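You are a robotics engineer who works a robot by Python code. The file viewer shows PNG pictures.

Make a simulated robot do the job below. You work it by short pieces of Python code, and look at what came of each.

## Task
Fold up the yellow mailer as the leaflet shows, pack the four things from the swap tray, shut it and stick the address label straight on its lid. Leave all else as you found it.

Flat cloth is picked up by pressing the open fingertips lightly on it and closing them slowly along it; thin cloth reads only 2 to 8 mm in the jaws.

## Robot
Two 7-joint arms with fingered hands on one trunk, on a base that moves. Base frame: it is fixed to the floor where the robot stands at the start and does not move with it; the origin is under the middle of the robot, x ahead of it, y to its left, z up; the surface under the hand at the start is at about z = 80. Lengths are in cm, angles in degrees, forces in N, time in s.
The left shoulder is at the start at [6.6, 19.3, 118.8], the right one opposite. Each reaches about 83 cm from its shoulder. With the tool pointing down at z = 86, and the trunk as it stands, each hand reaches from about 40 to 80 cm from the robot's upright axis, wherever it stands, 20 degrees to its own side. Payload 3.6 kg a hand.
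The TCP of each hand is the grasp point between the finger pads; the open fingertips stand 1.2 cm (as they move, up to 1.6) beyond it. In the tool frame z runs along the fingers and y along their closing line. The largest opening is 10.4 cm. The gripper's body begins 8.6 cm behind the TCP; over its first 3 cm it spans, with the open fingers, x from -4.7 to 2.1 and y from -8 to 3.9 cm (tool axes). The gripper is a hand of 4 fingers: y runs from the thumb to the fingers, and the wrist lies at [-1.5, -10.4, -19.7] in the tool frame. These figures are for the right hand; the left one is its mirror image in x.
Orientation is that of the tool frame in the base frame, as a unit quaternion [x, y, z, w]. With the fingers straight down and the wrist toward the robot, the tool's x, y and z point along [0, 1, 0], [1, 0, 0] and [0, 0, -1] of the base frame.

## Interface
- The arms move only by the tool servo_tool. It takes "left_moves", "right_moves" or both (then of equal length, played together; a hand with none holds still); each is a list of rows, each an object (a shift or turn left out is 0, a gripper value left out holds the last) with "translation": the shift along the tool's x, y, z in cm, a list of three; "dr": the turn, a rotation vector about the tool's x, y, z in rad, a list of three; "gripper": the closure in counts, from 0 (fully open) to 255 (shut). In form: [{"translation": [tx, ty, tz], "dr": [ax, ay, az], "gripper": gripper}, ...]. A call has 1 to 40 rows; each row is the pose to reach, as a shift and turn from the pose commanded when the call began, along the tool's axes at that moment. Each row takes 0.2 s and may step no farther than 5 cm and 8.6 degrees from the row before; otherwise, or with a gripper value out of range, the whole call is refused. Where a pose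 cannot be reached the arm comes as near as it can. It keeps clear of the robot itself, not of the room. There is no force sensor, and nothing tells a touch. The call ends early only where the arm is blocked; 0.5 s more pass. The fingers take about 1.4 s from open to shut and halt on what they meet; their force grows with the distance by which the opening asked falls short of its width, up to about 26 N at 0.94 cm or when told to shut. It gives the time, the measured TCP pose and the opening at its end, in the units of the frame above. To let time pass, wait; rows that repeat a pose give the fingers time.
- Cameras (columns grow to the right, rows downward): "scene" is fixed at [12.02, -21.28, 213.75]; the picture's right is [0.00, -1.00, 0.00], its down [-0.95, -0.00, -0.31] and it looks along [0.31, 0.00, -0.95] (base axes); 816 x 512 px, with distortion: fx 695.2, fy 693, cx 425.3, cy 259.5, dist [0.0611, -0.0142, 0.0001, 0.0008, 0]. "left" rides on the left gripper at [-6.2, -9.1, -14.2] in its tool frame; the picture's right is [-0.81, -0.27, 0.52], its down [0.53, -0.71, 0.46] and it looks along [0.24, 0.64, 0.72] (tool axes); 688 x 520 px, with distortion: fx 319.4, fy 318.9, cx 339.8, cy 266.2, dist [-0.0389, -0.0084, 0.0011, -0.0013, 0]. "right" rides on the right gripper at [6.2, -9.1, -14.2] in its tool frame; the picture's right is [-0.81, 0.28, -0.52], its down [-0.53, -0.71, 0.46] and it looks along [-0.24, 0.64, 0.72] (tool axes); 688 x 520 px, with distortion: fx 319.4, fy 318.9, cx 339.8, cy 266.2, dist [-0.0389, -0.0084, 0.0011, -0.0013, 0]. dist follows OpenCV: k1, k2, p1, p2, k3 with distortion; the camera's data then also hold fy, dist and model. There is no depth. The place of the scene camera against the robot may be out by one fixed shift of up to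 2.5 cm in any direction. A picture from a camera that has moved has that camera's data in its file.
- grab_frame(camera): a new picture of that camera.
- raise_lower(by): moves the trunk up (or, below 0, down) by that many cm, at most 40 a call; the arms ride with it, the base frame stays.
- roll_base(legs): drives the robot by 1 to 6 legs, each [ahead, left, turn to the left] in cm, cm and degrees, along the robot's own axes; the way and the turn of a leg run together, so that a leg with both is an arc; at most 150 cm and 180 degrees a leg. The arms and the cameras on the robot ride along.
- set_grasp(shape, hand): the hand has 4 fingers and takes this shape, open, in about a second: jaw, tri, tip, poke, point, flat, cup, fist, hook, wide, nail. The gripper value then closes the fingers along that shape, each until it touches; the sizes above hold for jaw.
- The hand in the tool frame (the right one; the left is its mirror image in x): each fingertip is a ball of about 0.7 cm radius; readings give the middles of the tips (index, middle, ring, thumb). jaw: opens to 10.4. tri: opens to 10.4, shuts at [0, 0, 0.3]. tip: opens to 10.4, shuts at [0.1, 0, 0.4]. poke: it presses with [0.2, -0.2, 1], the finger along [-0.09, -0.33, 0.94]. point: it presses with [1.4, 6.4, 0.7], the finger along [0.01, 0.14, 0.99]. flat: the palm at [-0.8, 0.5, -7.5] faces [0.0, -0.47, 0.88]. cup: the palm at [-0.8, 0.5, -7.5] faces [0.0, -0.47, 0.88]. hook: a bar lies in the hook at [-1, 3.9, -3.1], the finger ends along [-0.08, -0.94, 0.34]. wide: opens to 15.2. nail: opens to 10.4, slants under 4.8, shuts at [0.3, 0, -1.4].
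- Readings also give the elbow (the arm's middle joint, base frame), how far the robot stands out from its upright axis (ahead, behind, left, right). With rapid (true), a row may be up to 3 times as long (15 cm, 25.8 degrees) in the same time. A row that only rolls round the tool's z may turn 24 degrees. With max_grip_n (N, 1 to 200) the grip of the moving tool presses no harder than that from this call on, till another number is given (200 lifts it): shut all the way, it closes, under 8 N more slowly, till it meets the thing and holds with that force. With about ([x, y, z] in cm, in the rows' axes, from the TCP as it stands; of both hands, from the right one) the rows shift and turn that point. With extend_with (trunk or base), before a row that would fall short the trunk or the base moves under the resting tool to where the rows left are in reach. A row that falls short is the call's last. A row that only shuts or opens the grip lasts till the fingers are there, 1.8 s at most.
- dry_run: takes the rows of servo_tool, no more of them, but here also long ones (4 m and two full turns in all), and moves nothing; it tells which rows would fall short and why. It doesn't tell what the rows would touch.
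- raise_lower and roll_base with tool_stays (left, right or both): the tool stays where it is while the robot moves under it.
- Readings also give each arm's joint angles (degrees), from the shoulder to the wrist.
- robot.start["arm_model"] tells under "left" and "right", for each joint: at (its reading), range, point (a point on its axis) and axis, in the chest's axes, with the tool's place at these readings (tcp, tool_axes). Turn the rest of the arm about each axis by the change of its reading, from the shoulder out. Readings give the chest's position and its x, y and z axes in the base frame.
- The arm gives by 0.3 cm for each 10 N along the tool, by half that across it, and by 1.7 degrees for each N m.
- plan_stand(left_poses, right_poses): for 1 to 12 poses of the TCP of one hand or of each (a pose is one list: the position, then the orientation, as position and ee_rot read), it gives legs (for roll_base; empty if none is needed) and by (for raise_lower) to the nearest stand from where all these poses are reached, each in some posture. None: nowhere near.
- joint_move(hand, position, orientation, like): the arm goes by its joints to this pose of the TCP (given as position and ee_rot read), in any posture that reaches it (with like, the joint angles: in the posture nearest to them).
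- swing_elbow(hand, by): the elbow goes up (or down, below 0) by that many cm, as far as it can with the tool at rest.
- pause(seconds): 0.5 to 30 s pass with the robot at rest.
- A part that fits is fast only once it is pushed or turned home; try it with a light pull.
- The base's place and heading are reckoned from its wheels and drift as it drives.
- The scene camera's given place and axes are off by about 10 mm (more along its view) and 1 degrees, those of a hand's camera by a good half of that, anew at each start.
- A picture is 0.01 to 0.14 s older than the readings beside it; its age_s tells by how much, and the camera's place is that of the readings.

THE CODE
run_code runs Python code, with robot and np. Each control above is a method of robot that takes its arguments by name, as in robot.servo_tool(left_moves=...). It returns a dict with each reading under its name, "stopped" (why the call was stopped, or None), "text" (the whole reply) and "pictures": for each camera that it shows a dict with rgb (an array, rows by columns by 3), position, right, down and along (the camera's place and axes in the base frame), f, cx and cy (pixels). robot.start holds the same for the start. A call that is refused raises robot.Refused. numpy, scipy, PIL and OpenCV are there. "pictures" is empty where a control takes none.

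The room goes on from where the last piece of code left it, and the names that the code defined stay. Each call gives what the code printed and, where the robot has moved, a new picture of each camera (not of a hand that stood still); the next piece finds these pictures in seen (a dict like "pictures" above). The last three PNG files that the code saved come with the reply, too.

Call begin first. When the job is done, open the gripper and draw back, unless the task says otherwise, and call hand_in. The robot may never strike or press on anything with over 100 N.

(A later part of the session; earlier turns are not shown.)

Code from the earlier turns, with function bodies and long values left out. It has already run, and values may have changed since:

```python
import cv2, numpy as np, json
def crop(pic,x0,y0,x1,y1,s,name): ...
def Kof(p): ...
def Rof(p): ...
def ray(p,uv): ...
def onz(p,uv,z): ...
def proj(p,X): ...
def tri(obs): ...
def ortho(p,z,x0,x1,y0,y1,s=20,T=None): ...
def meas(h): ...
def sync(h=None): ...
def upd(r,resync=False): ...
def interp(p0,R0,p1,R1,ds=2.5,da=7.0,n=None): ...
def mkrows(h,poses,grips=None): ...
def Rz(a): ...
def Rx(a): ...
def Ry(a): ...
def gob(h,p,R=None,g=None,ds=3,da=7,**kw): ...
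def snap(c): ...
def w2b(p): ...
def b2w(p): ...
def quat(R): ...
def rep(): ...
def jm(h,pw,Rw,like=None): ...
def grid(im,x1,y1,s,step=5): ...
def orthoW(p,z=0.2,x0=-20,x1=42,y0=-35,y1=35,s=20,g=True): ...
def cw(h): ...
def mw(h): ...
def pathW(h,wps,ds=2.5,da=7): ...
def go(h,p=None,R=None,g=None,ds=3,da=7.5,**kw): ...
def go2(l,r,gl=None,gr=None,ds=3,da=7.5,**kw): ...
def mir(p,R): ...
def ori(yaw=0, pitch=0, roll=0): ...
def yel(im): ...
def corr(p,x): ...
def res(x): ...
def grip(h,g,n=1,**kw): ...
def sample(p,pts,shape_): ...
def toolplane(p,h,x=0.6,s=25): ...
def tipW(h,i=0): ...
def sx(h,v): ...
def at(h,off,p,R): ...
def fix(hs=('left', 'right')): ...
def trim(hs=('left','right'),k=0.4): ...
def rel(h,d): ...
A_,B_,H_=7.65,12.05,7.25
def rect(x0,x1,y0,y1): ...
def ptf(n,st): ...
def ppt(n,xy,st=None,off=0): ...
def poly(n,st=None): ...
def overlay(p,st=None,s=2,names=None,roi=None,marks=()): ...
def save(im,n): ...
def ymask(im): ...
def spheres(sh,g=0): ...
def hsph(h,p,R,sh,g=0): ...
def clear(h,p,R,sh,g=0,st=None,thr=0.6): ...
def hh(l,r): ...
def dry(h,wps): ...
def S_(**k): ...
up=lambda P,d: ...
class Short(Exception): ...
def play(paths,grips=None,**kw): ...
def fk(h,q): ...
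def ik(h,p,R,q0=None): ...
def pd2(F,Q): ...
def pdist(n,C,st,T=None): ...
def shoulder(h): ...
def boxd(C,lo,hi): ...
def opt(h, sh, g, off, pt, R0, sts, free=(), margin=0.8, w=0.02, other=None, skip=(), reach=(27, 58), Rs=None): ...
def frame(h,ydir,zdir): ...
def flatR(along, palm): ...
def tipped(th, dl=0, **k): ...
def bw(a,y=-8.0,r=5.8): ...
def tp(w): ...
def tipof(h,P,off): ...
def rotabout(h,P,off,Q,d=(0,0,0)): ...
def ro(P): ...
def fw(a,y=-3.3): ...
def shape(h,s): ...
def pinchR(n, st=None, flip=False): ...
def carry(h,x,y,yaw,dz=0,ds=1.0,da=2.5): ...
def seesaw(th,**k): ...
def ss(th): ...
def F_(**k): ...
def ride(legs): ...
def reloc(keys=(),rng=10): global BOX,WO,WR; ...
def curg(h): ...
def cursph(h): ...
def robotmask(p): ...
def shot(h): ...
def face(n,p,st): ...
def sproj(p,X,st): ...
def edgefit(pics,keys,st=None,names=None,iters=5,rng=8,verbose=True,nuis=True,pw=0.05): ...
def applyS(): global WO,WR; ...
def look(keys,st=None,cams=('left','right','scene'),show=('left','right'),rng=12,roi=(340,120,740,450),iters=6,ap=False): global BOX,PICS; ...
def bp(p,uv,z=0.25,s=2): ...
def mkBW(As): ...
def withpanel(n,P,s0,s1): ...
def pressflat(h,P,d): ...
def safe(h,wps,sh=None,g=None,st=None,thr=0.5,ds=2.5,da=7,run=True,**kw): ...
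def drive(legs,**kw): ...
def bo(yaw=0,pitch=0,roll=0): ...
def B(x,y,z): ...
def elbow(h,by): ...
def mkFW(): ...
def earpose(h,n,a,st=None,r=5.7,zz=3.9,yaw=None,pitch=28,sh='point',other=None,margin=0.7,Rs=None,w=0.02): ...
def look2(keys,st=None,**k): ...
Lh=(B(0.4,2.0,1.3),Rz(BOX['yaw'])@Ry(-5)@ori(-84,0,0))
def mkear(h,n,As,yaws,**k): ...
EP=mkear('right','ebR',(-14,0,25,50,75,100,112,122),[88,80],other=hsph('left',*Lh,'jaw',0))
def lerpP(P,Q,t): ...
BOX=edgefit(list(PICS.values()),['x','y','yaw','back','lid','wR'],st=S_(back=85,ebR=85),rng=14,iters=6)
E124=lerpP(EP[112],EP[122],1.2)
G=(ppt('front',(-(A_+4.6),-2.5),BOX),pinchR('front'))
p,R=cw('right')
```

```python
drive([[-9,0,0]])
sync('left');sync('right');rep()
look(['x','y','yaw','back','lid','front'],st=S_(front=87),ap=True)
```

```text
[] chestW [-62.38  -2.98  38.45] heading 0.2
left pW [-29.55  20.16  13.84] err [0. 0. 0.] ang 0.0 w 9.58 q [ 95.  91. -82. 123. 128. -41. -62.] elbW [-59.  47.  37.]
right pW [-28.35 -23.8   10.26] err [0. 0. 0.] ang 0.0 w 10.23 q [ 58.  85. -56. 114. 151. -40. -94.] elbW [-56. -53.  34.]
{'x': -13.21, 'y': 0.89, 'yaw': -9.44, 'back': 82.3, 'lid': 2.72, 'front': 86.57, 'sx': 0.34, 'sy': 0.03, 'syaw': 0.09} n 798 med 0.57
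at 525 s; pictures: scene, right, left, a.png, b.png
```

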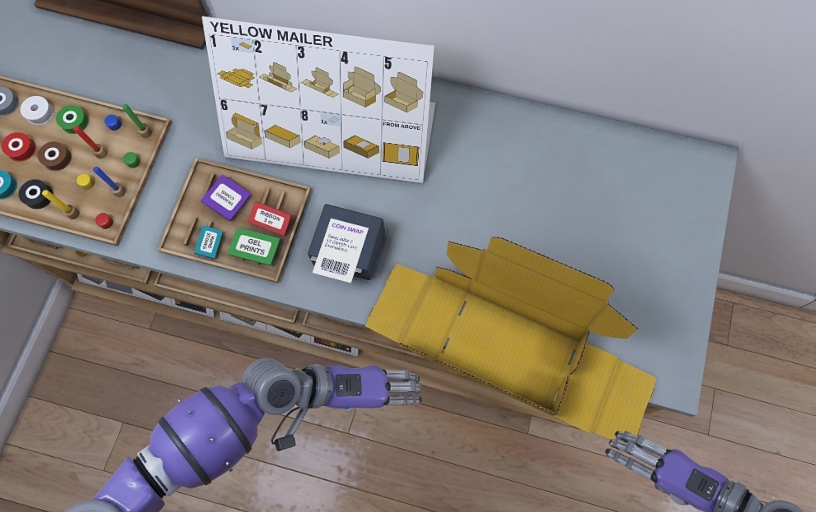

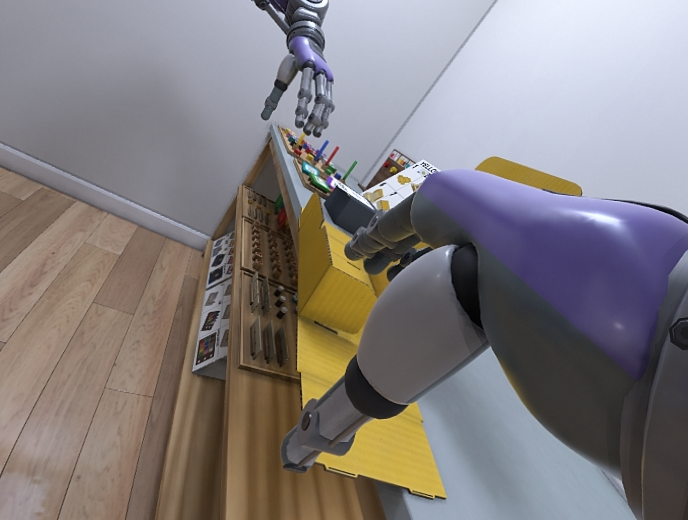

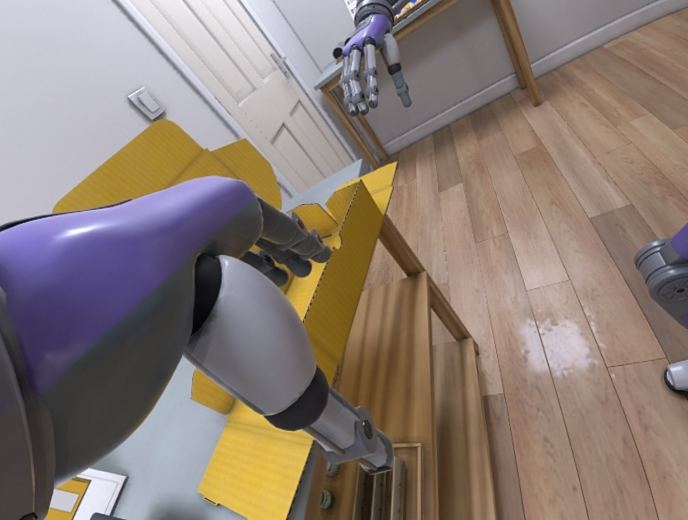

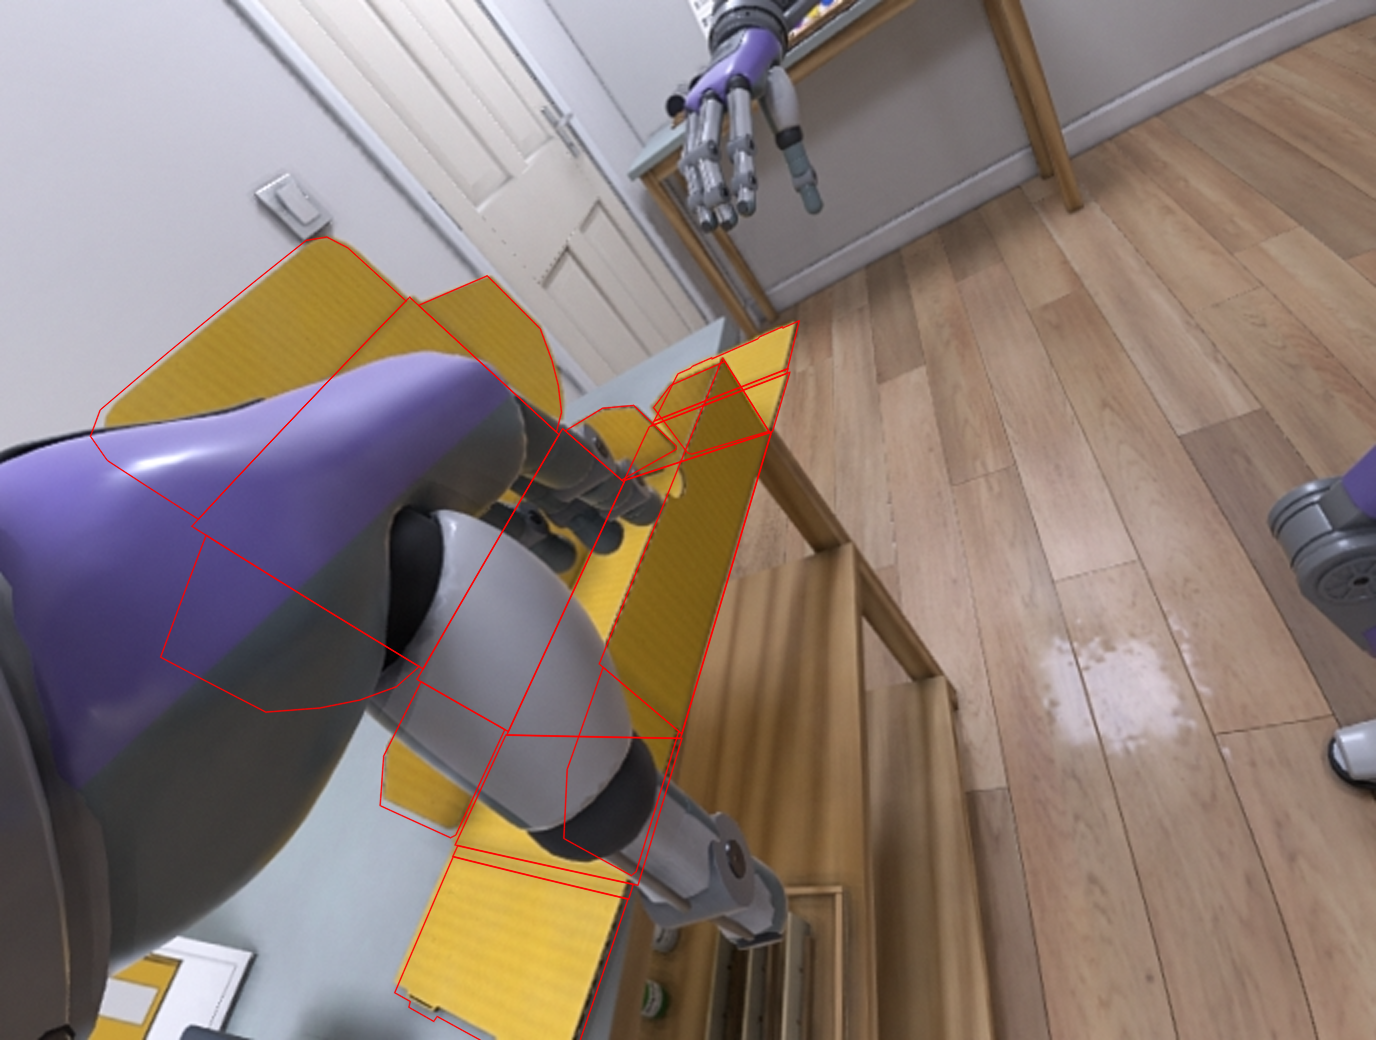

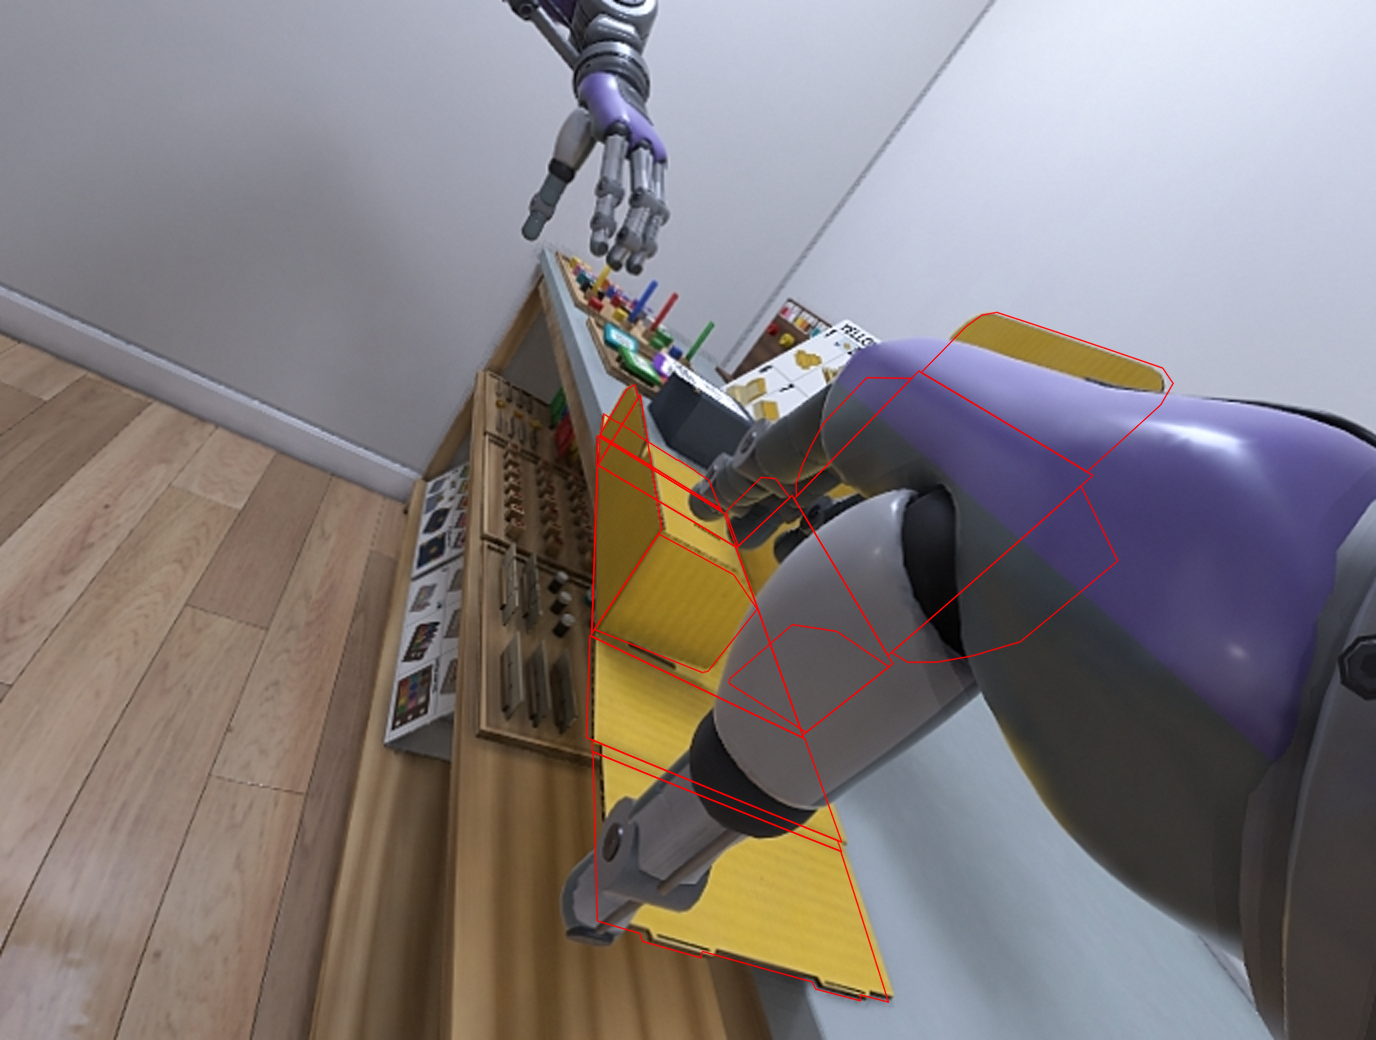

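```python
G=(ppt('front',(-(A_+4.4),-1.5),BOX),pinchR('front'))
p,R=cw('right')
safe('right',[(p+[2,6,2],R),up(G,[0,-3,7.5]),up(G,[0,0,6]),G],g=60)
rep()
PICS={c:shot(c) for c in ('left','right')}
save(overlay(PICS['left']),'a');save(overlay(PICS['right']),'b')
```

```text
left pW [-29.22  20.15  13.82] err [ 0.03  0.01 -0.02] ang 0.1 w 9.58 q [ 95.  91. -82. 123. 128. -41. -62.] elbW [-58.  47.  37.]
right pW [-20.97   0.67   4.53] err [-0.03 -0.02 -0.01] ang 0.1 w 8.23 q [  78.   14.  -78.  111.   13. -106.   87.] elbW [-36. -27.  19.]
at 533 s; pictures: scene, right, a.png, b.png
```

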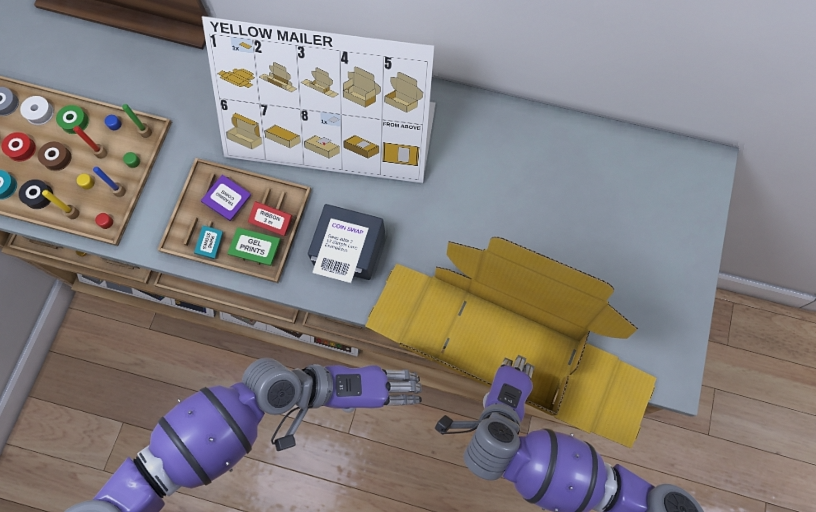

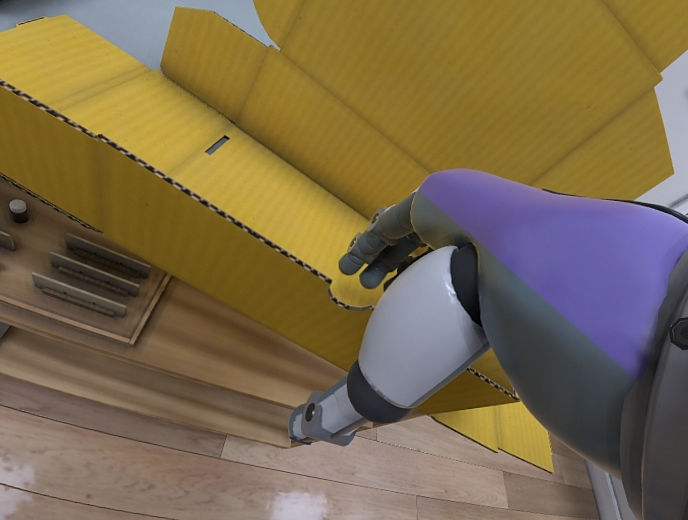

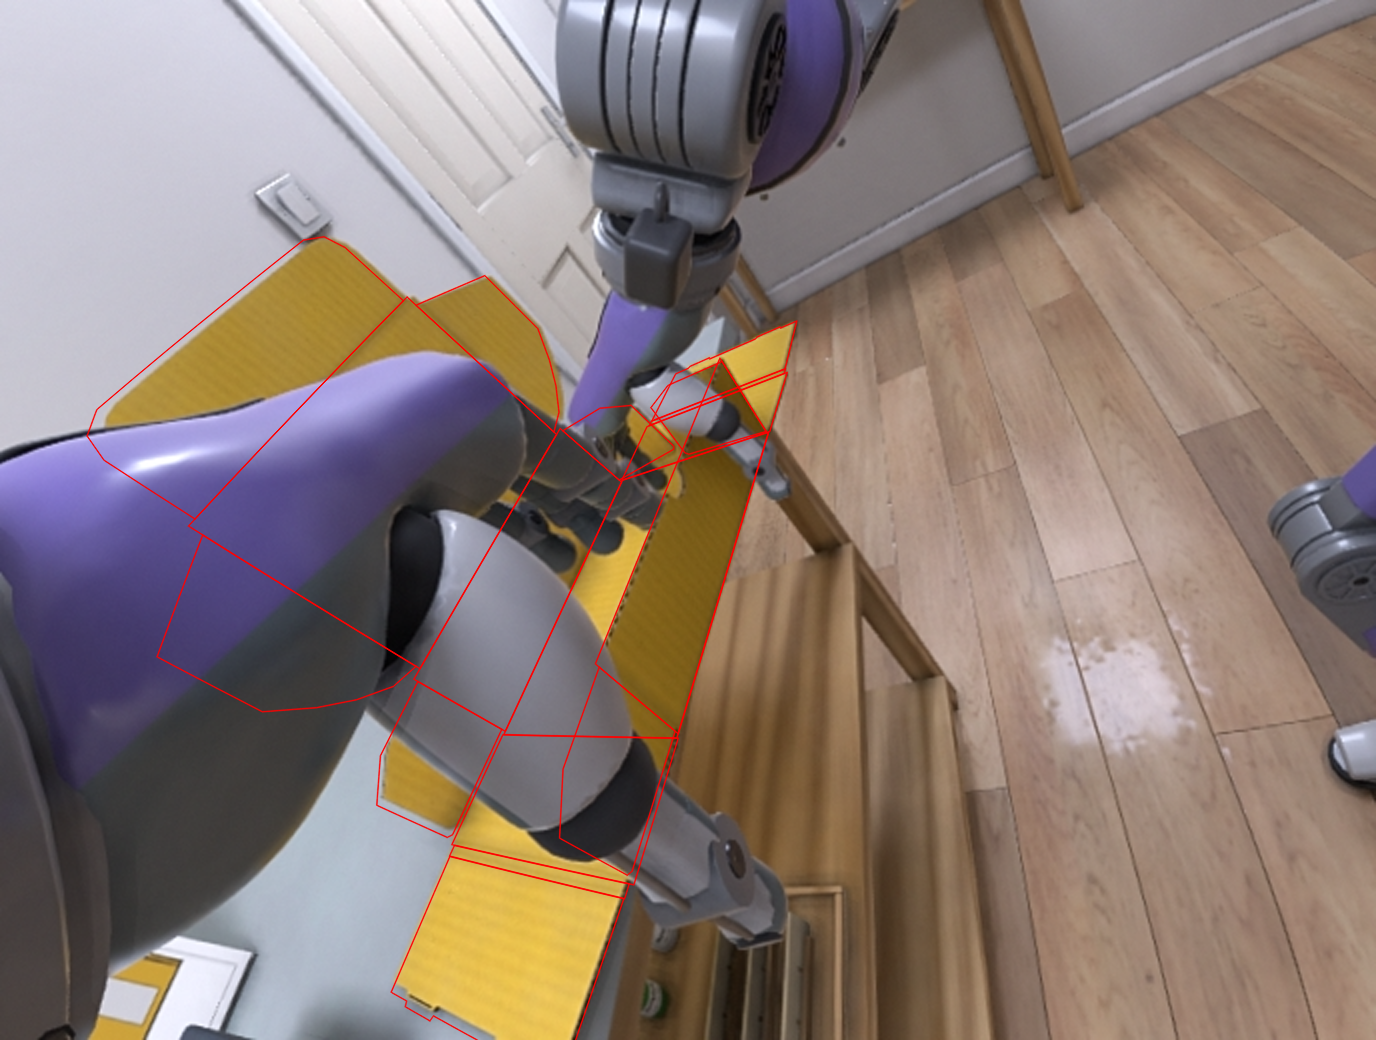

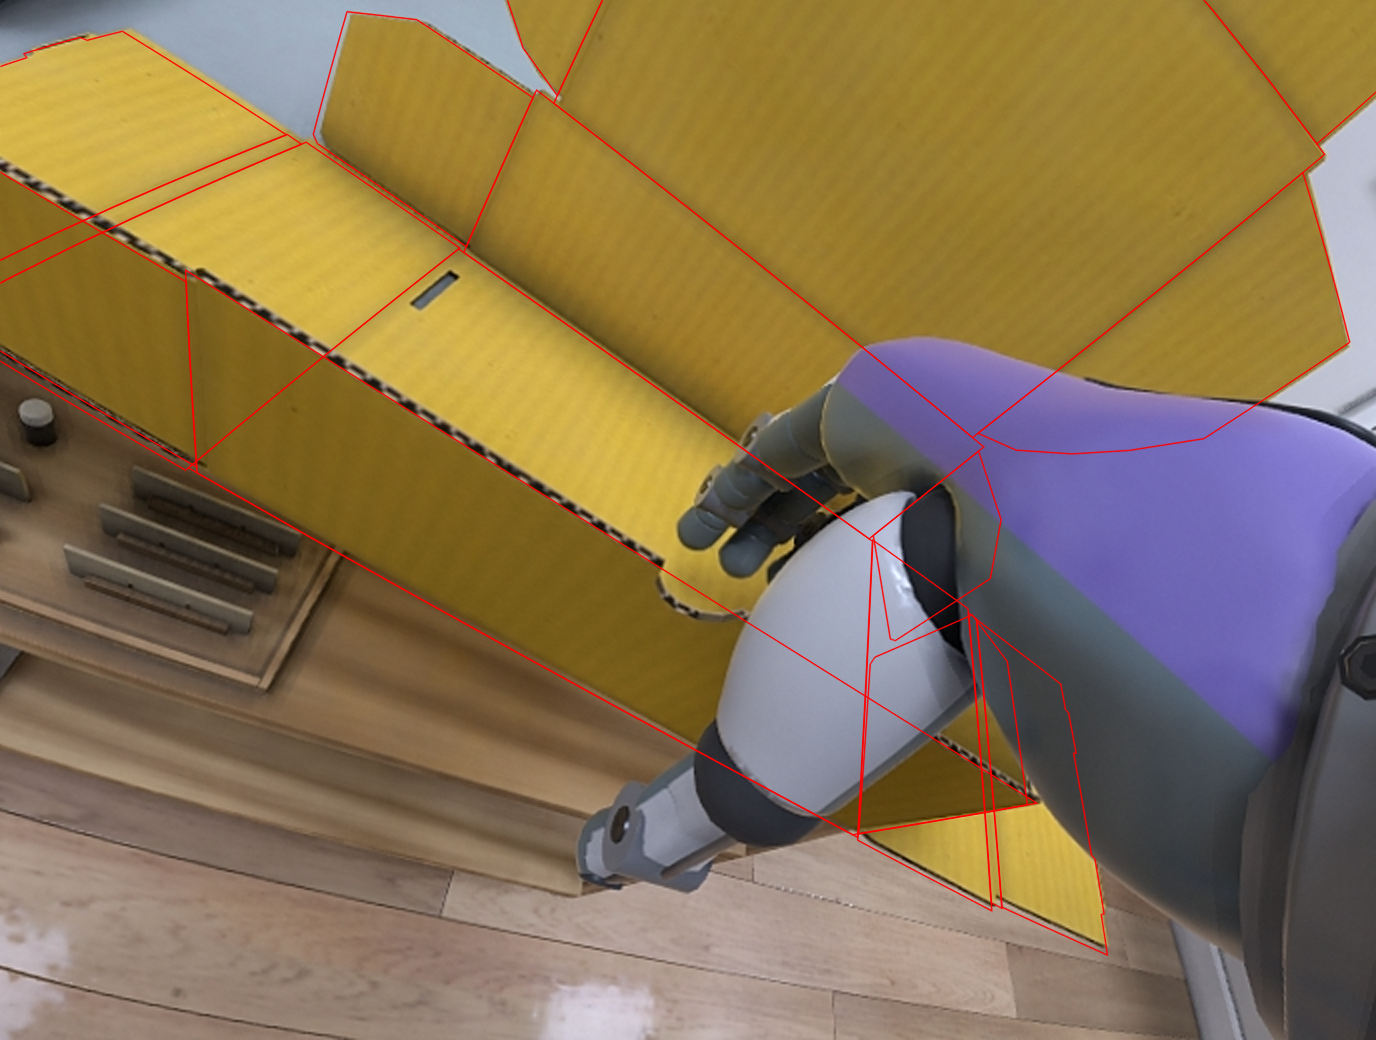

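```python
grip('right',255,max_grip_n=8)
rep()
carry('right',-12.3,-3,0)
carry('right',-12.6,-6,9)
rep()
look(['x','y','yaw','back','lid','front'],show=('right','scene'))
```

```text
left pW [-29.21  20.14  13.81] err [ 0.03 -0.   -0.03] ang 0.0 w 9.58 q [ 95.  91. -82. 123. 128. -41. -62.] elbW [-58.  47.  37.]
right pW [-20.97   0.68   4.53] err [-0.03 -0.01 -0.01] ang 0.3 w 0.09 q [  79.   14.  -78.  111.   13. -106.   87.] elbW [-36. -27.  19.]
left pW [-29.21  20.14  13.81] err [ 0.03 -0.   -0.03] ang 0.0 w 9.58 q [ 95.  91. -82. 123. 128. -41. -62.] elbW [-58.  47.  37.]
right pW [-20.03  -8.67   4.63] err [0.17 0.07 0.09] ang 0.2 w 0.01 q [ 78.  39. -75. 124.  21. -82.  70.] elbW [-39. -40.  21.]
{'x': -12.81, 'y': -6.84, 'yaw': 5.49, 'back': 82.04, 'lid': 2.11, 'front': 83.16, 'sx': 0.0, 'sy': 0.39, 'syaw': -0.24} n 731 med 0.5
at 544 s; pictures: scene, right, a.png, b.png
```

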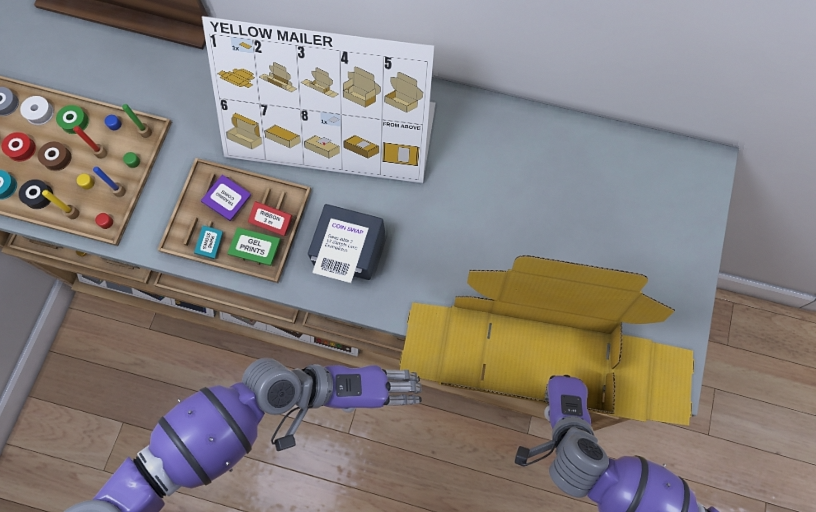

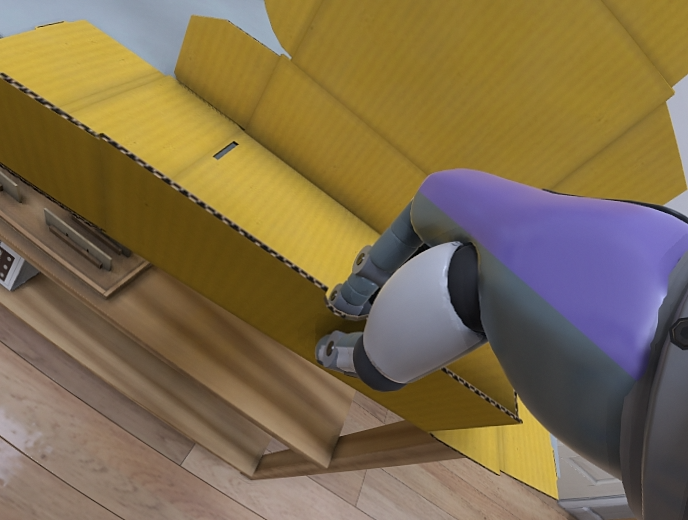

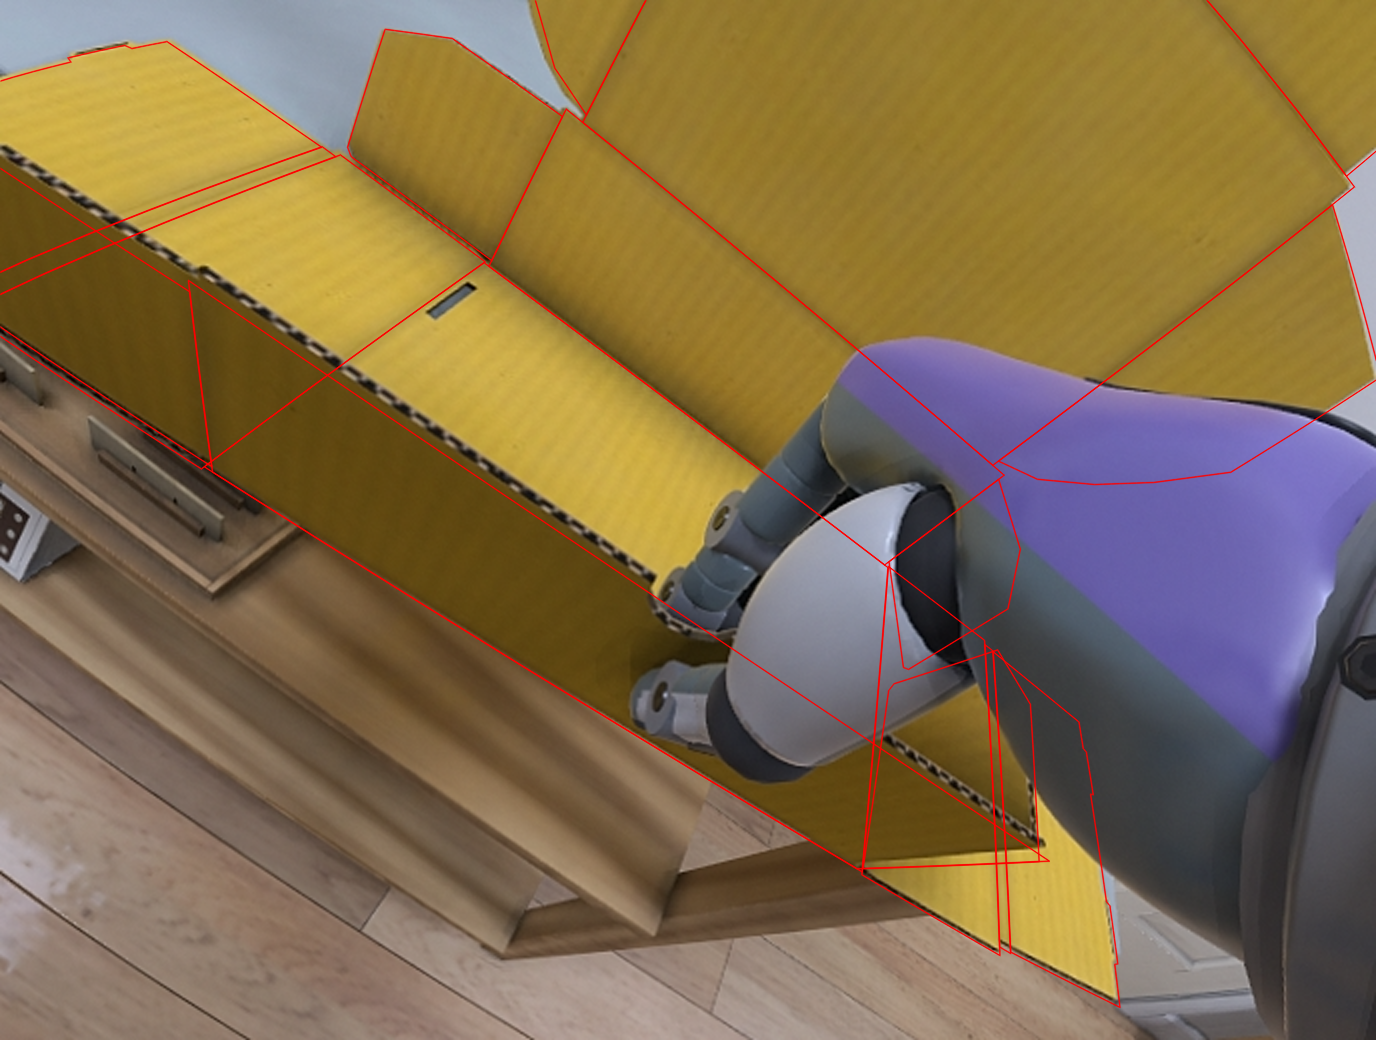

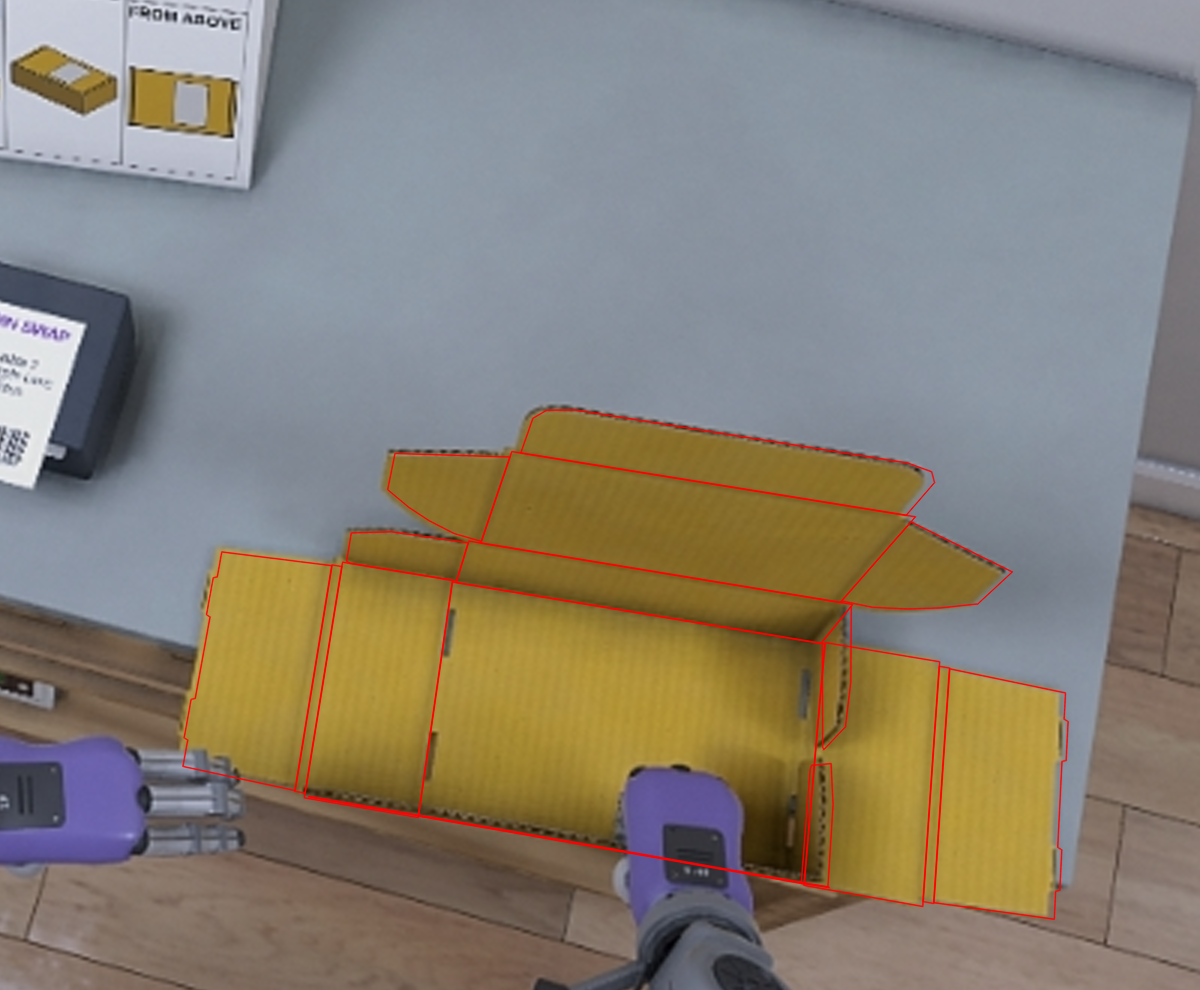

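```python
BOX['front']=87
carry('right',-12.7,-6.3,10)
grip('right',60,max_grip_n=200)
p,R=cw('right')
go('right',p+[0,0,7],R,ds=2)
rep()
look(['x','y','yaw','back','lid'],show=('right','scene'))
```

```text
left pW [-29.22  20.14  13.81] err [ 0.02 -0.   -0.03] ang 0.0 w 9.58 q [ 95.  91. -82. 123. 128. -41. -62.] elbW [-58.  47.  37.]
right pW [-19.71  -8.8   11.75] err [ 0.2  -0.03  0.21] ang 0.5 w 8.03 q [ 87.  41. -70. 128.  34. -86.  65.] elbW [-38. -40.  25.]
{'x': -12.66, 'y': -6.48, 'yaw': 5.79, 'back': 81.93, 'lid': 2.09, 'sx': -0.01, 'sy': 0.16, 'syaw': 0.34} n 721 med 0.53
at 554 s; pictures: scene, right, a.png, b.png
```

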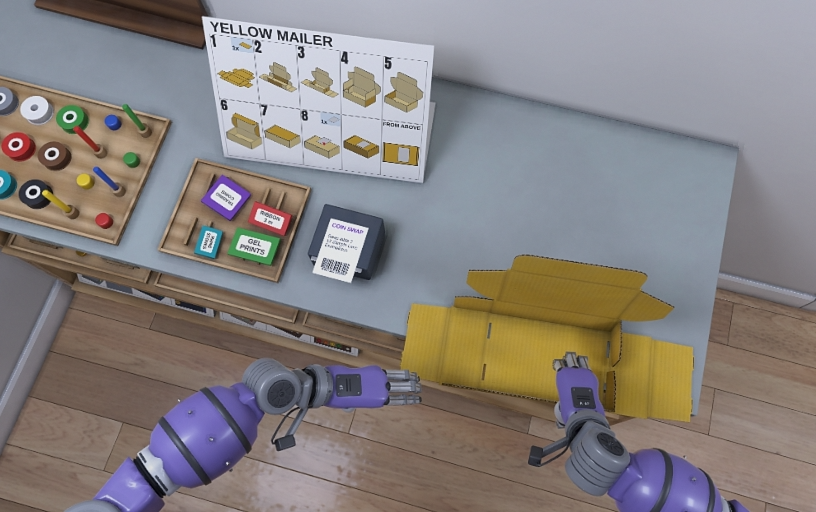

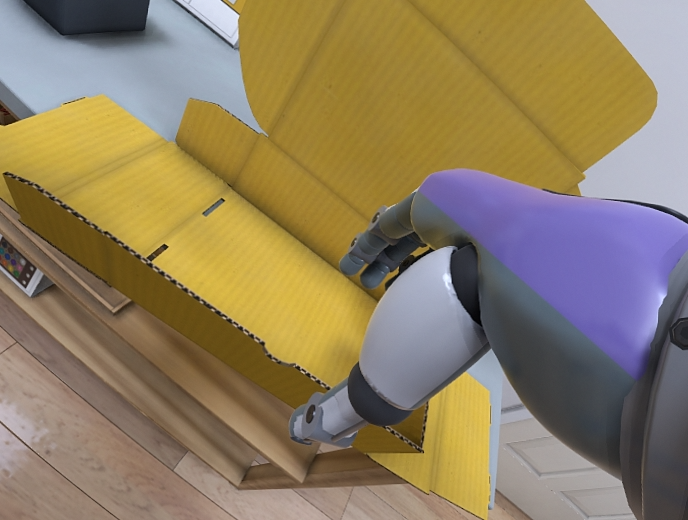

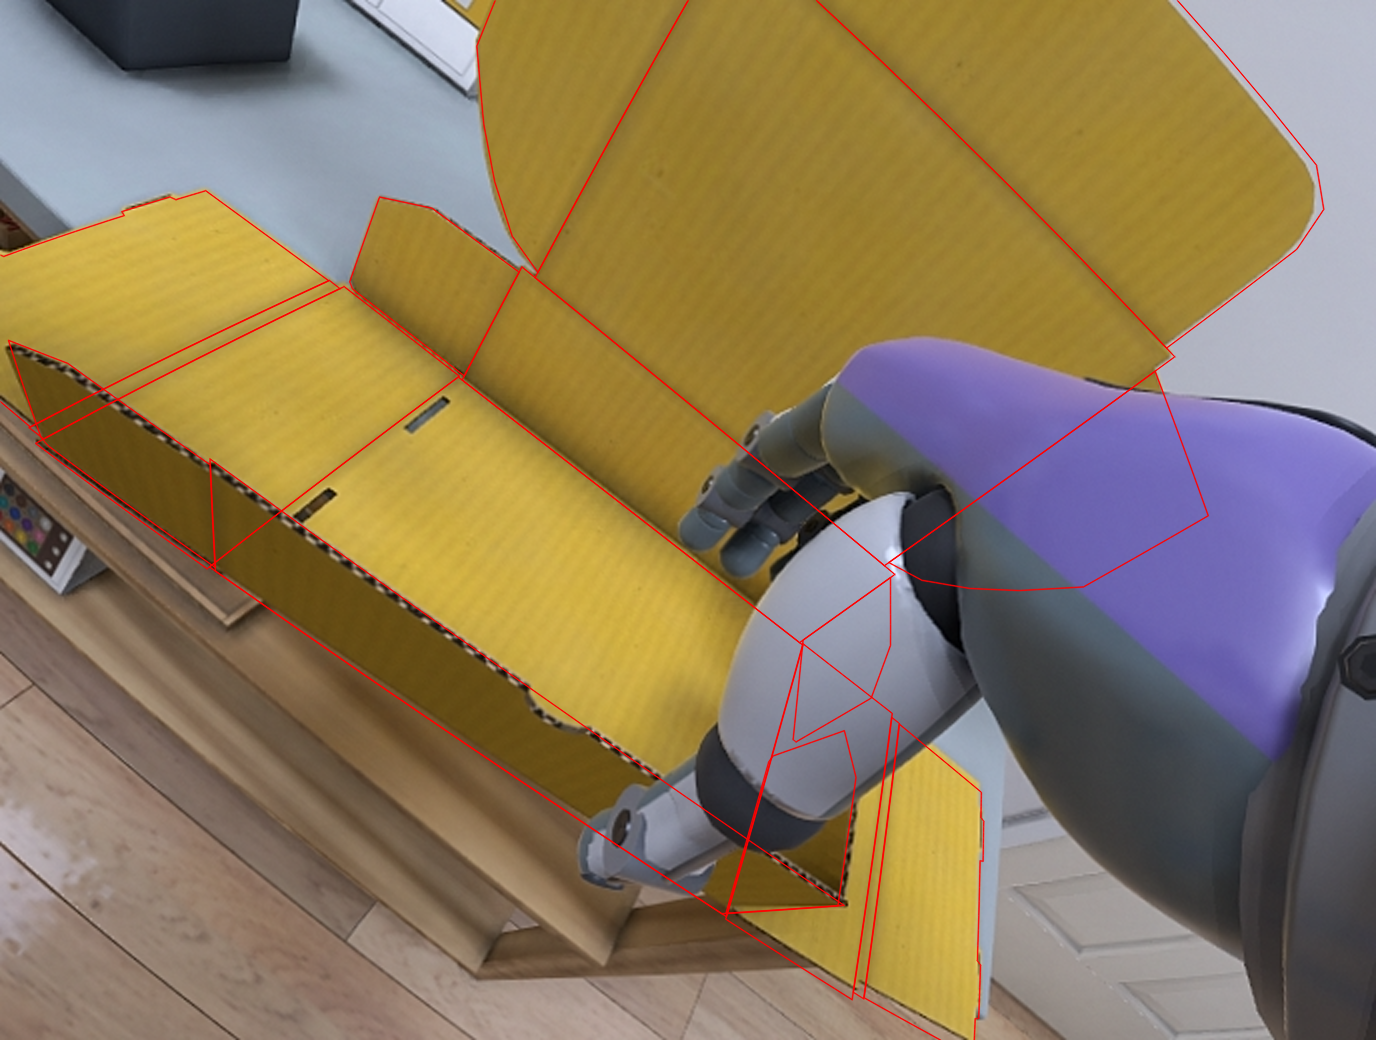

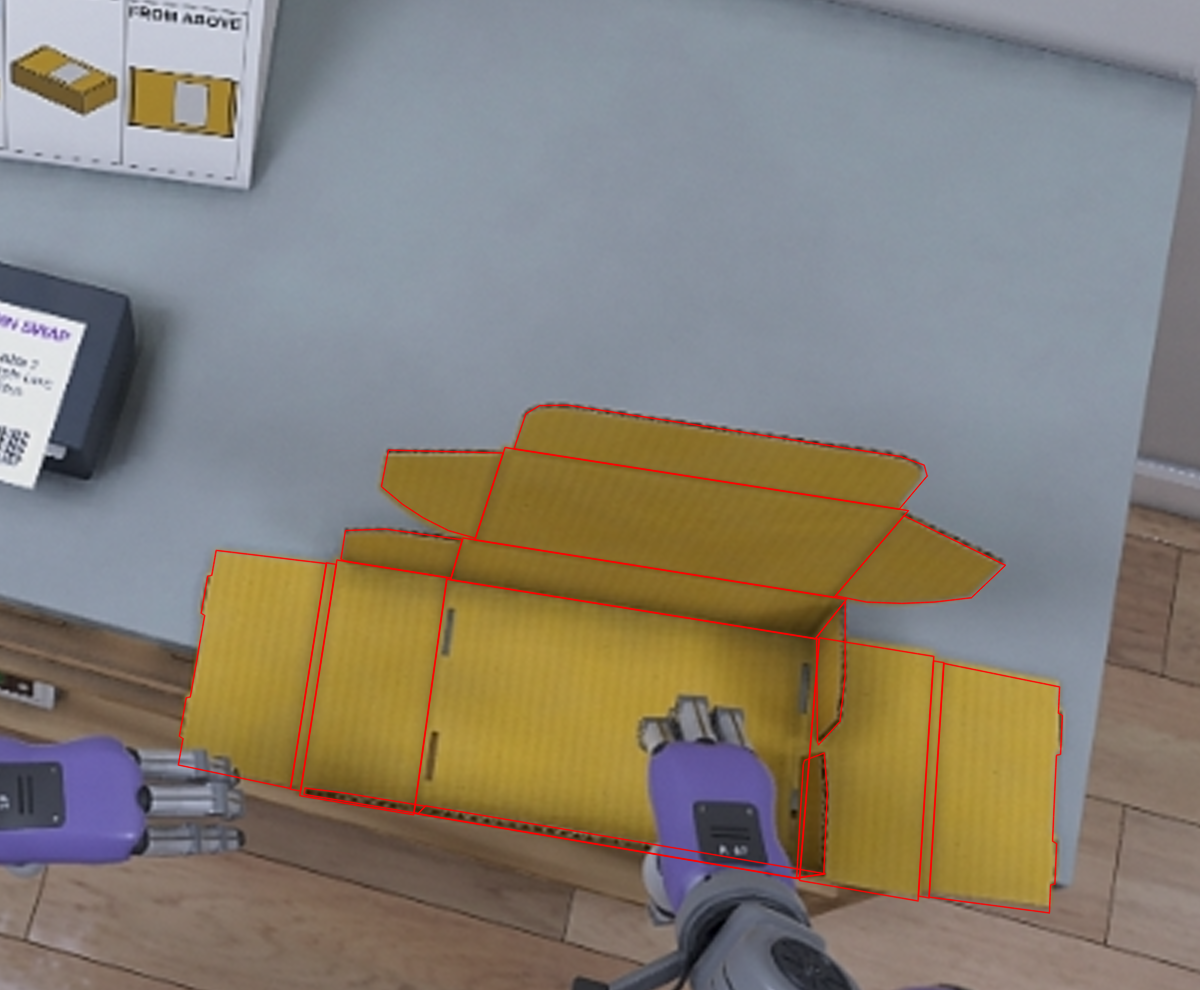

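```python
def holdR(y=-0.5,x=0.4,z=1.3,yaw=84,tilt=-5): return (B(x,y,z),Rz(BOX['yaw'])@Ry(tilt)@ori(yaw))
Rh=holdR()
print(clear('right',*Rh,'jaw',0,thr=1.5), ik('right',*Rh))
p,R=cw('right')
W1=(np.array([-24,-14,14.]),ori(60,10))
safe('right',[W1],g=0)
rep()
drive([[10,2.5,-3.5]],tool_stays='both')
sync('left');sync('right');rep()
look(['x','y','yaw','back','lid'],show=('right','left'),ap=True)
```

```text
['base:idxT 0.0', 'table:idxT 0.3'] (array([ 77.,  25., -53.,  77.,  79., -69., -58.]), 0.0, array([-37., -33.,  20.]))
left pW [-29.22  20.15  13.81] err [ 0.03  0.01 -0.03] ang 0.0 w 9.58 q [ 95.  91. -82. 123. 128. -41. -62.] elbW [-58.  47.  37.]
right pW [-23.72 -13.94  13.96] err [ 0.17  0.03 -0.02] ang 0.1 w 9.64 q [ 88.  67. -69. 128.  78. -45.  -1.] elbW [-46. -50.  31.]
['cut short: leg 1'] chestW [-53.11  -1.41  38.52] heading -2.7
left pW [-28.57  20.13  13.8 ] err [0. 0. 0.] ang 0.0 w 9.58 q [ 91. 109. -87. 140. 129. -33. -68.] elbW [-56.  49.  41.]
right pW [-23.41 -13.91  13.96] err [0. 0. 0.] ang 0.0 w 9.64 q [ 84.  76. -69. 142.  74. -42.   4.] elbW [-45. -51.  33.]
{'x': -12.51, 'y': -6.61, 'yaw': 6.48, 'back': 82.2, 'lid': 1.75, 'sx': -0.08, 'sy': 0.14, 'syaw': -0.33} n 765 med 0.58
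at 562 s; pictures: scene, right, left, a.png, b.png
```

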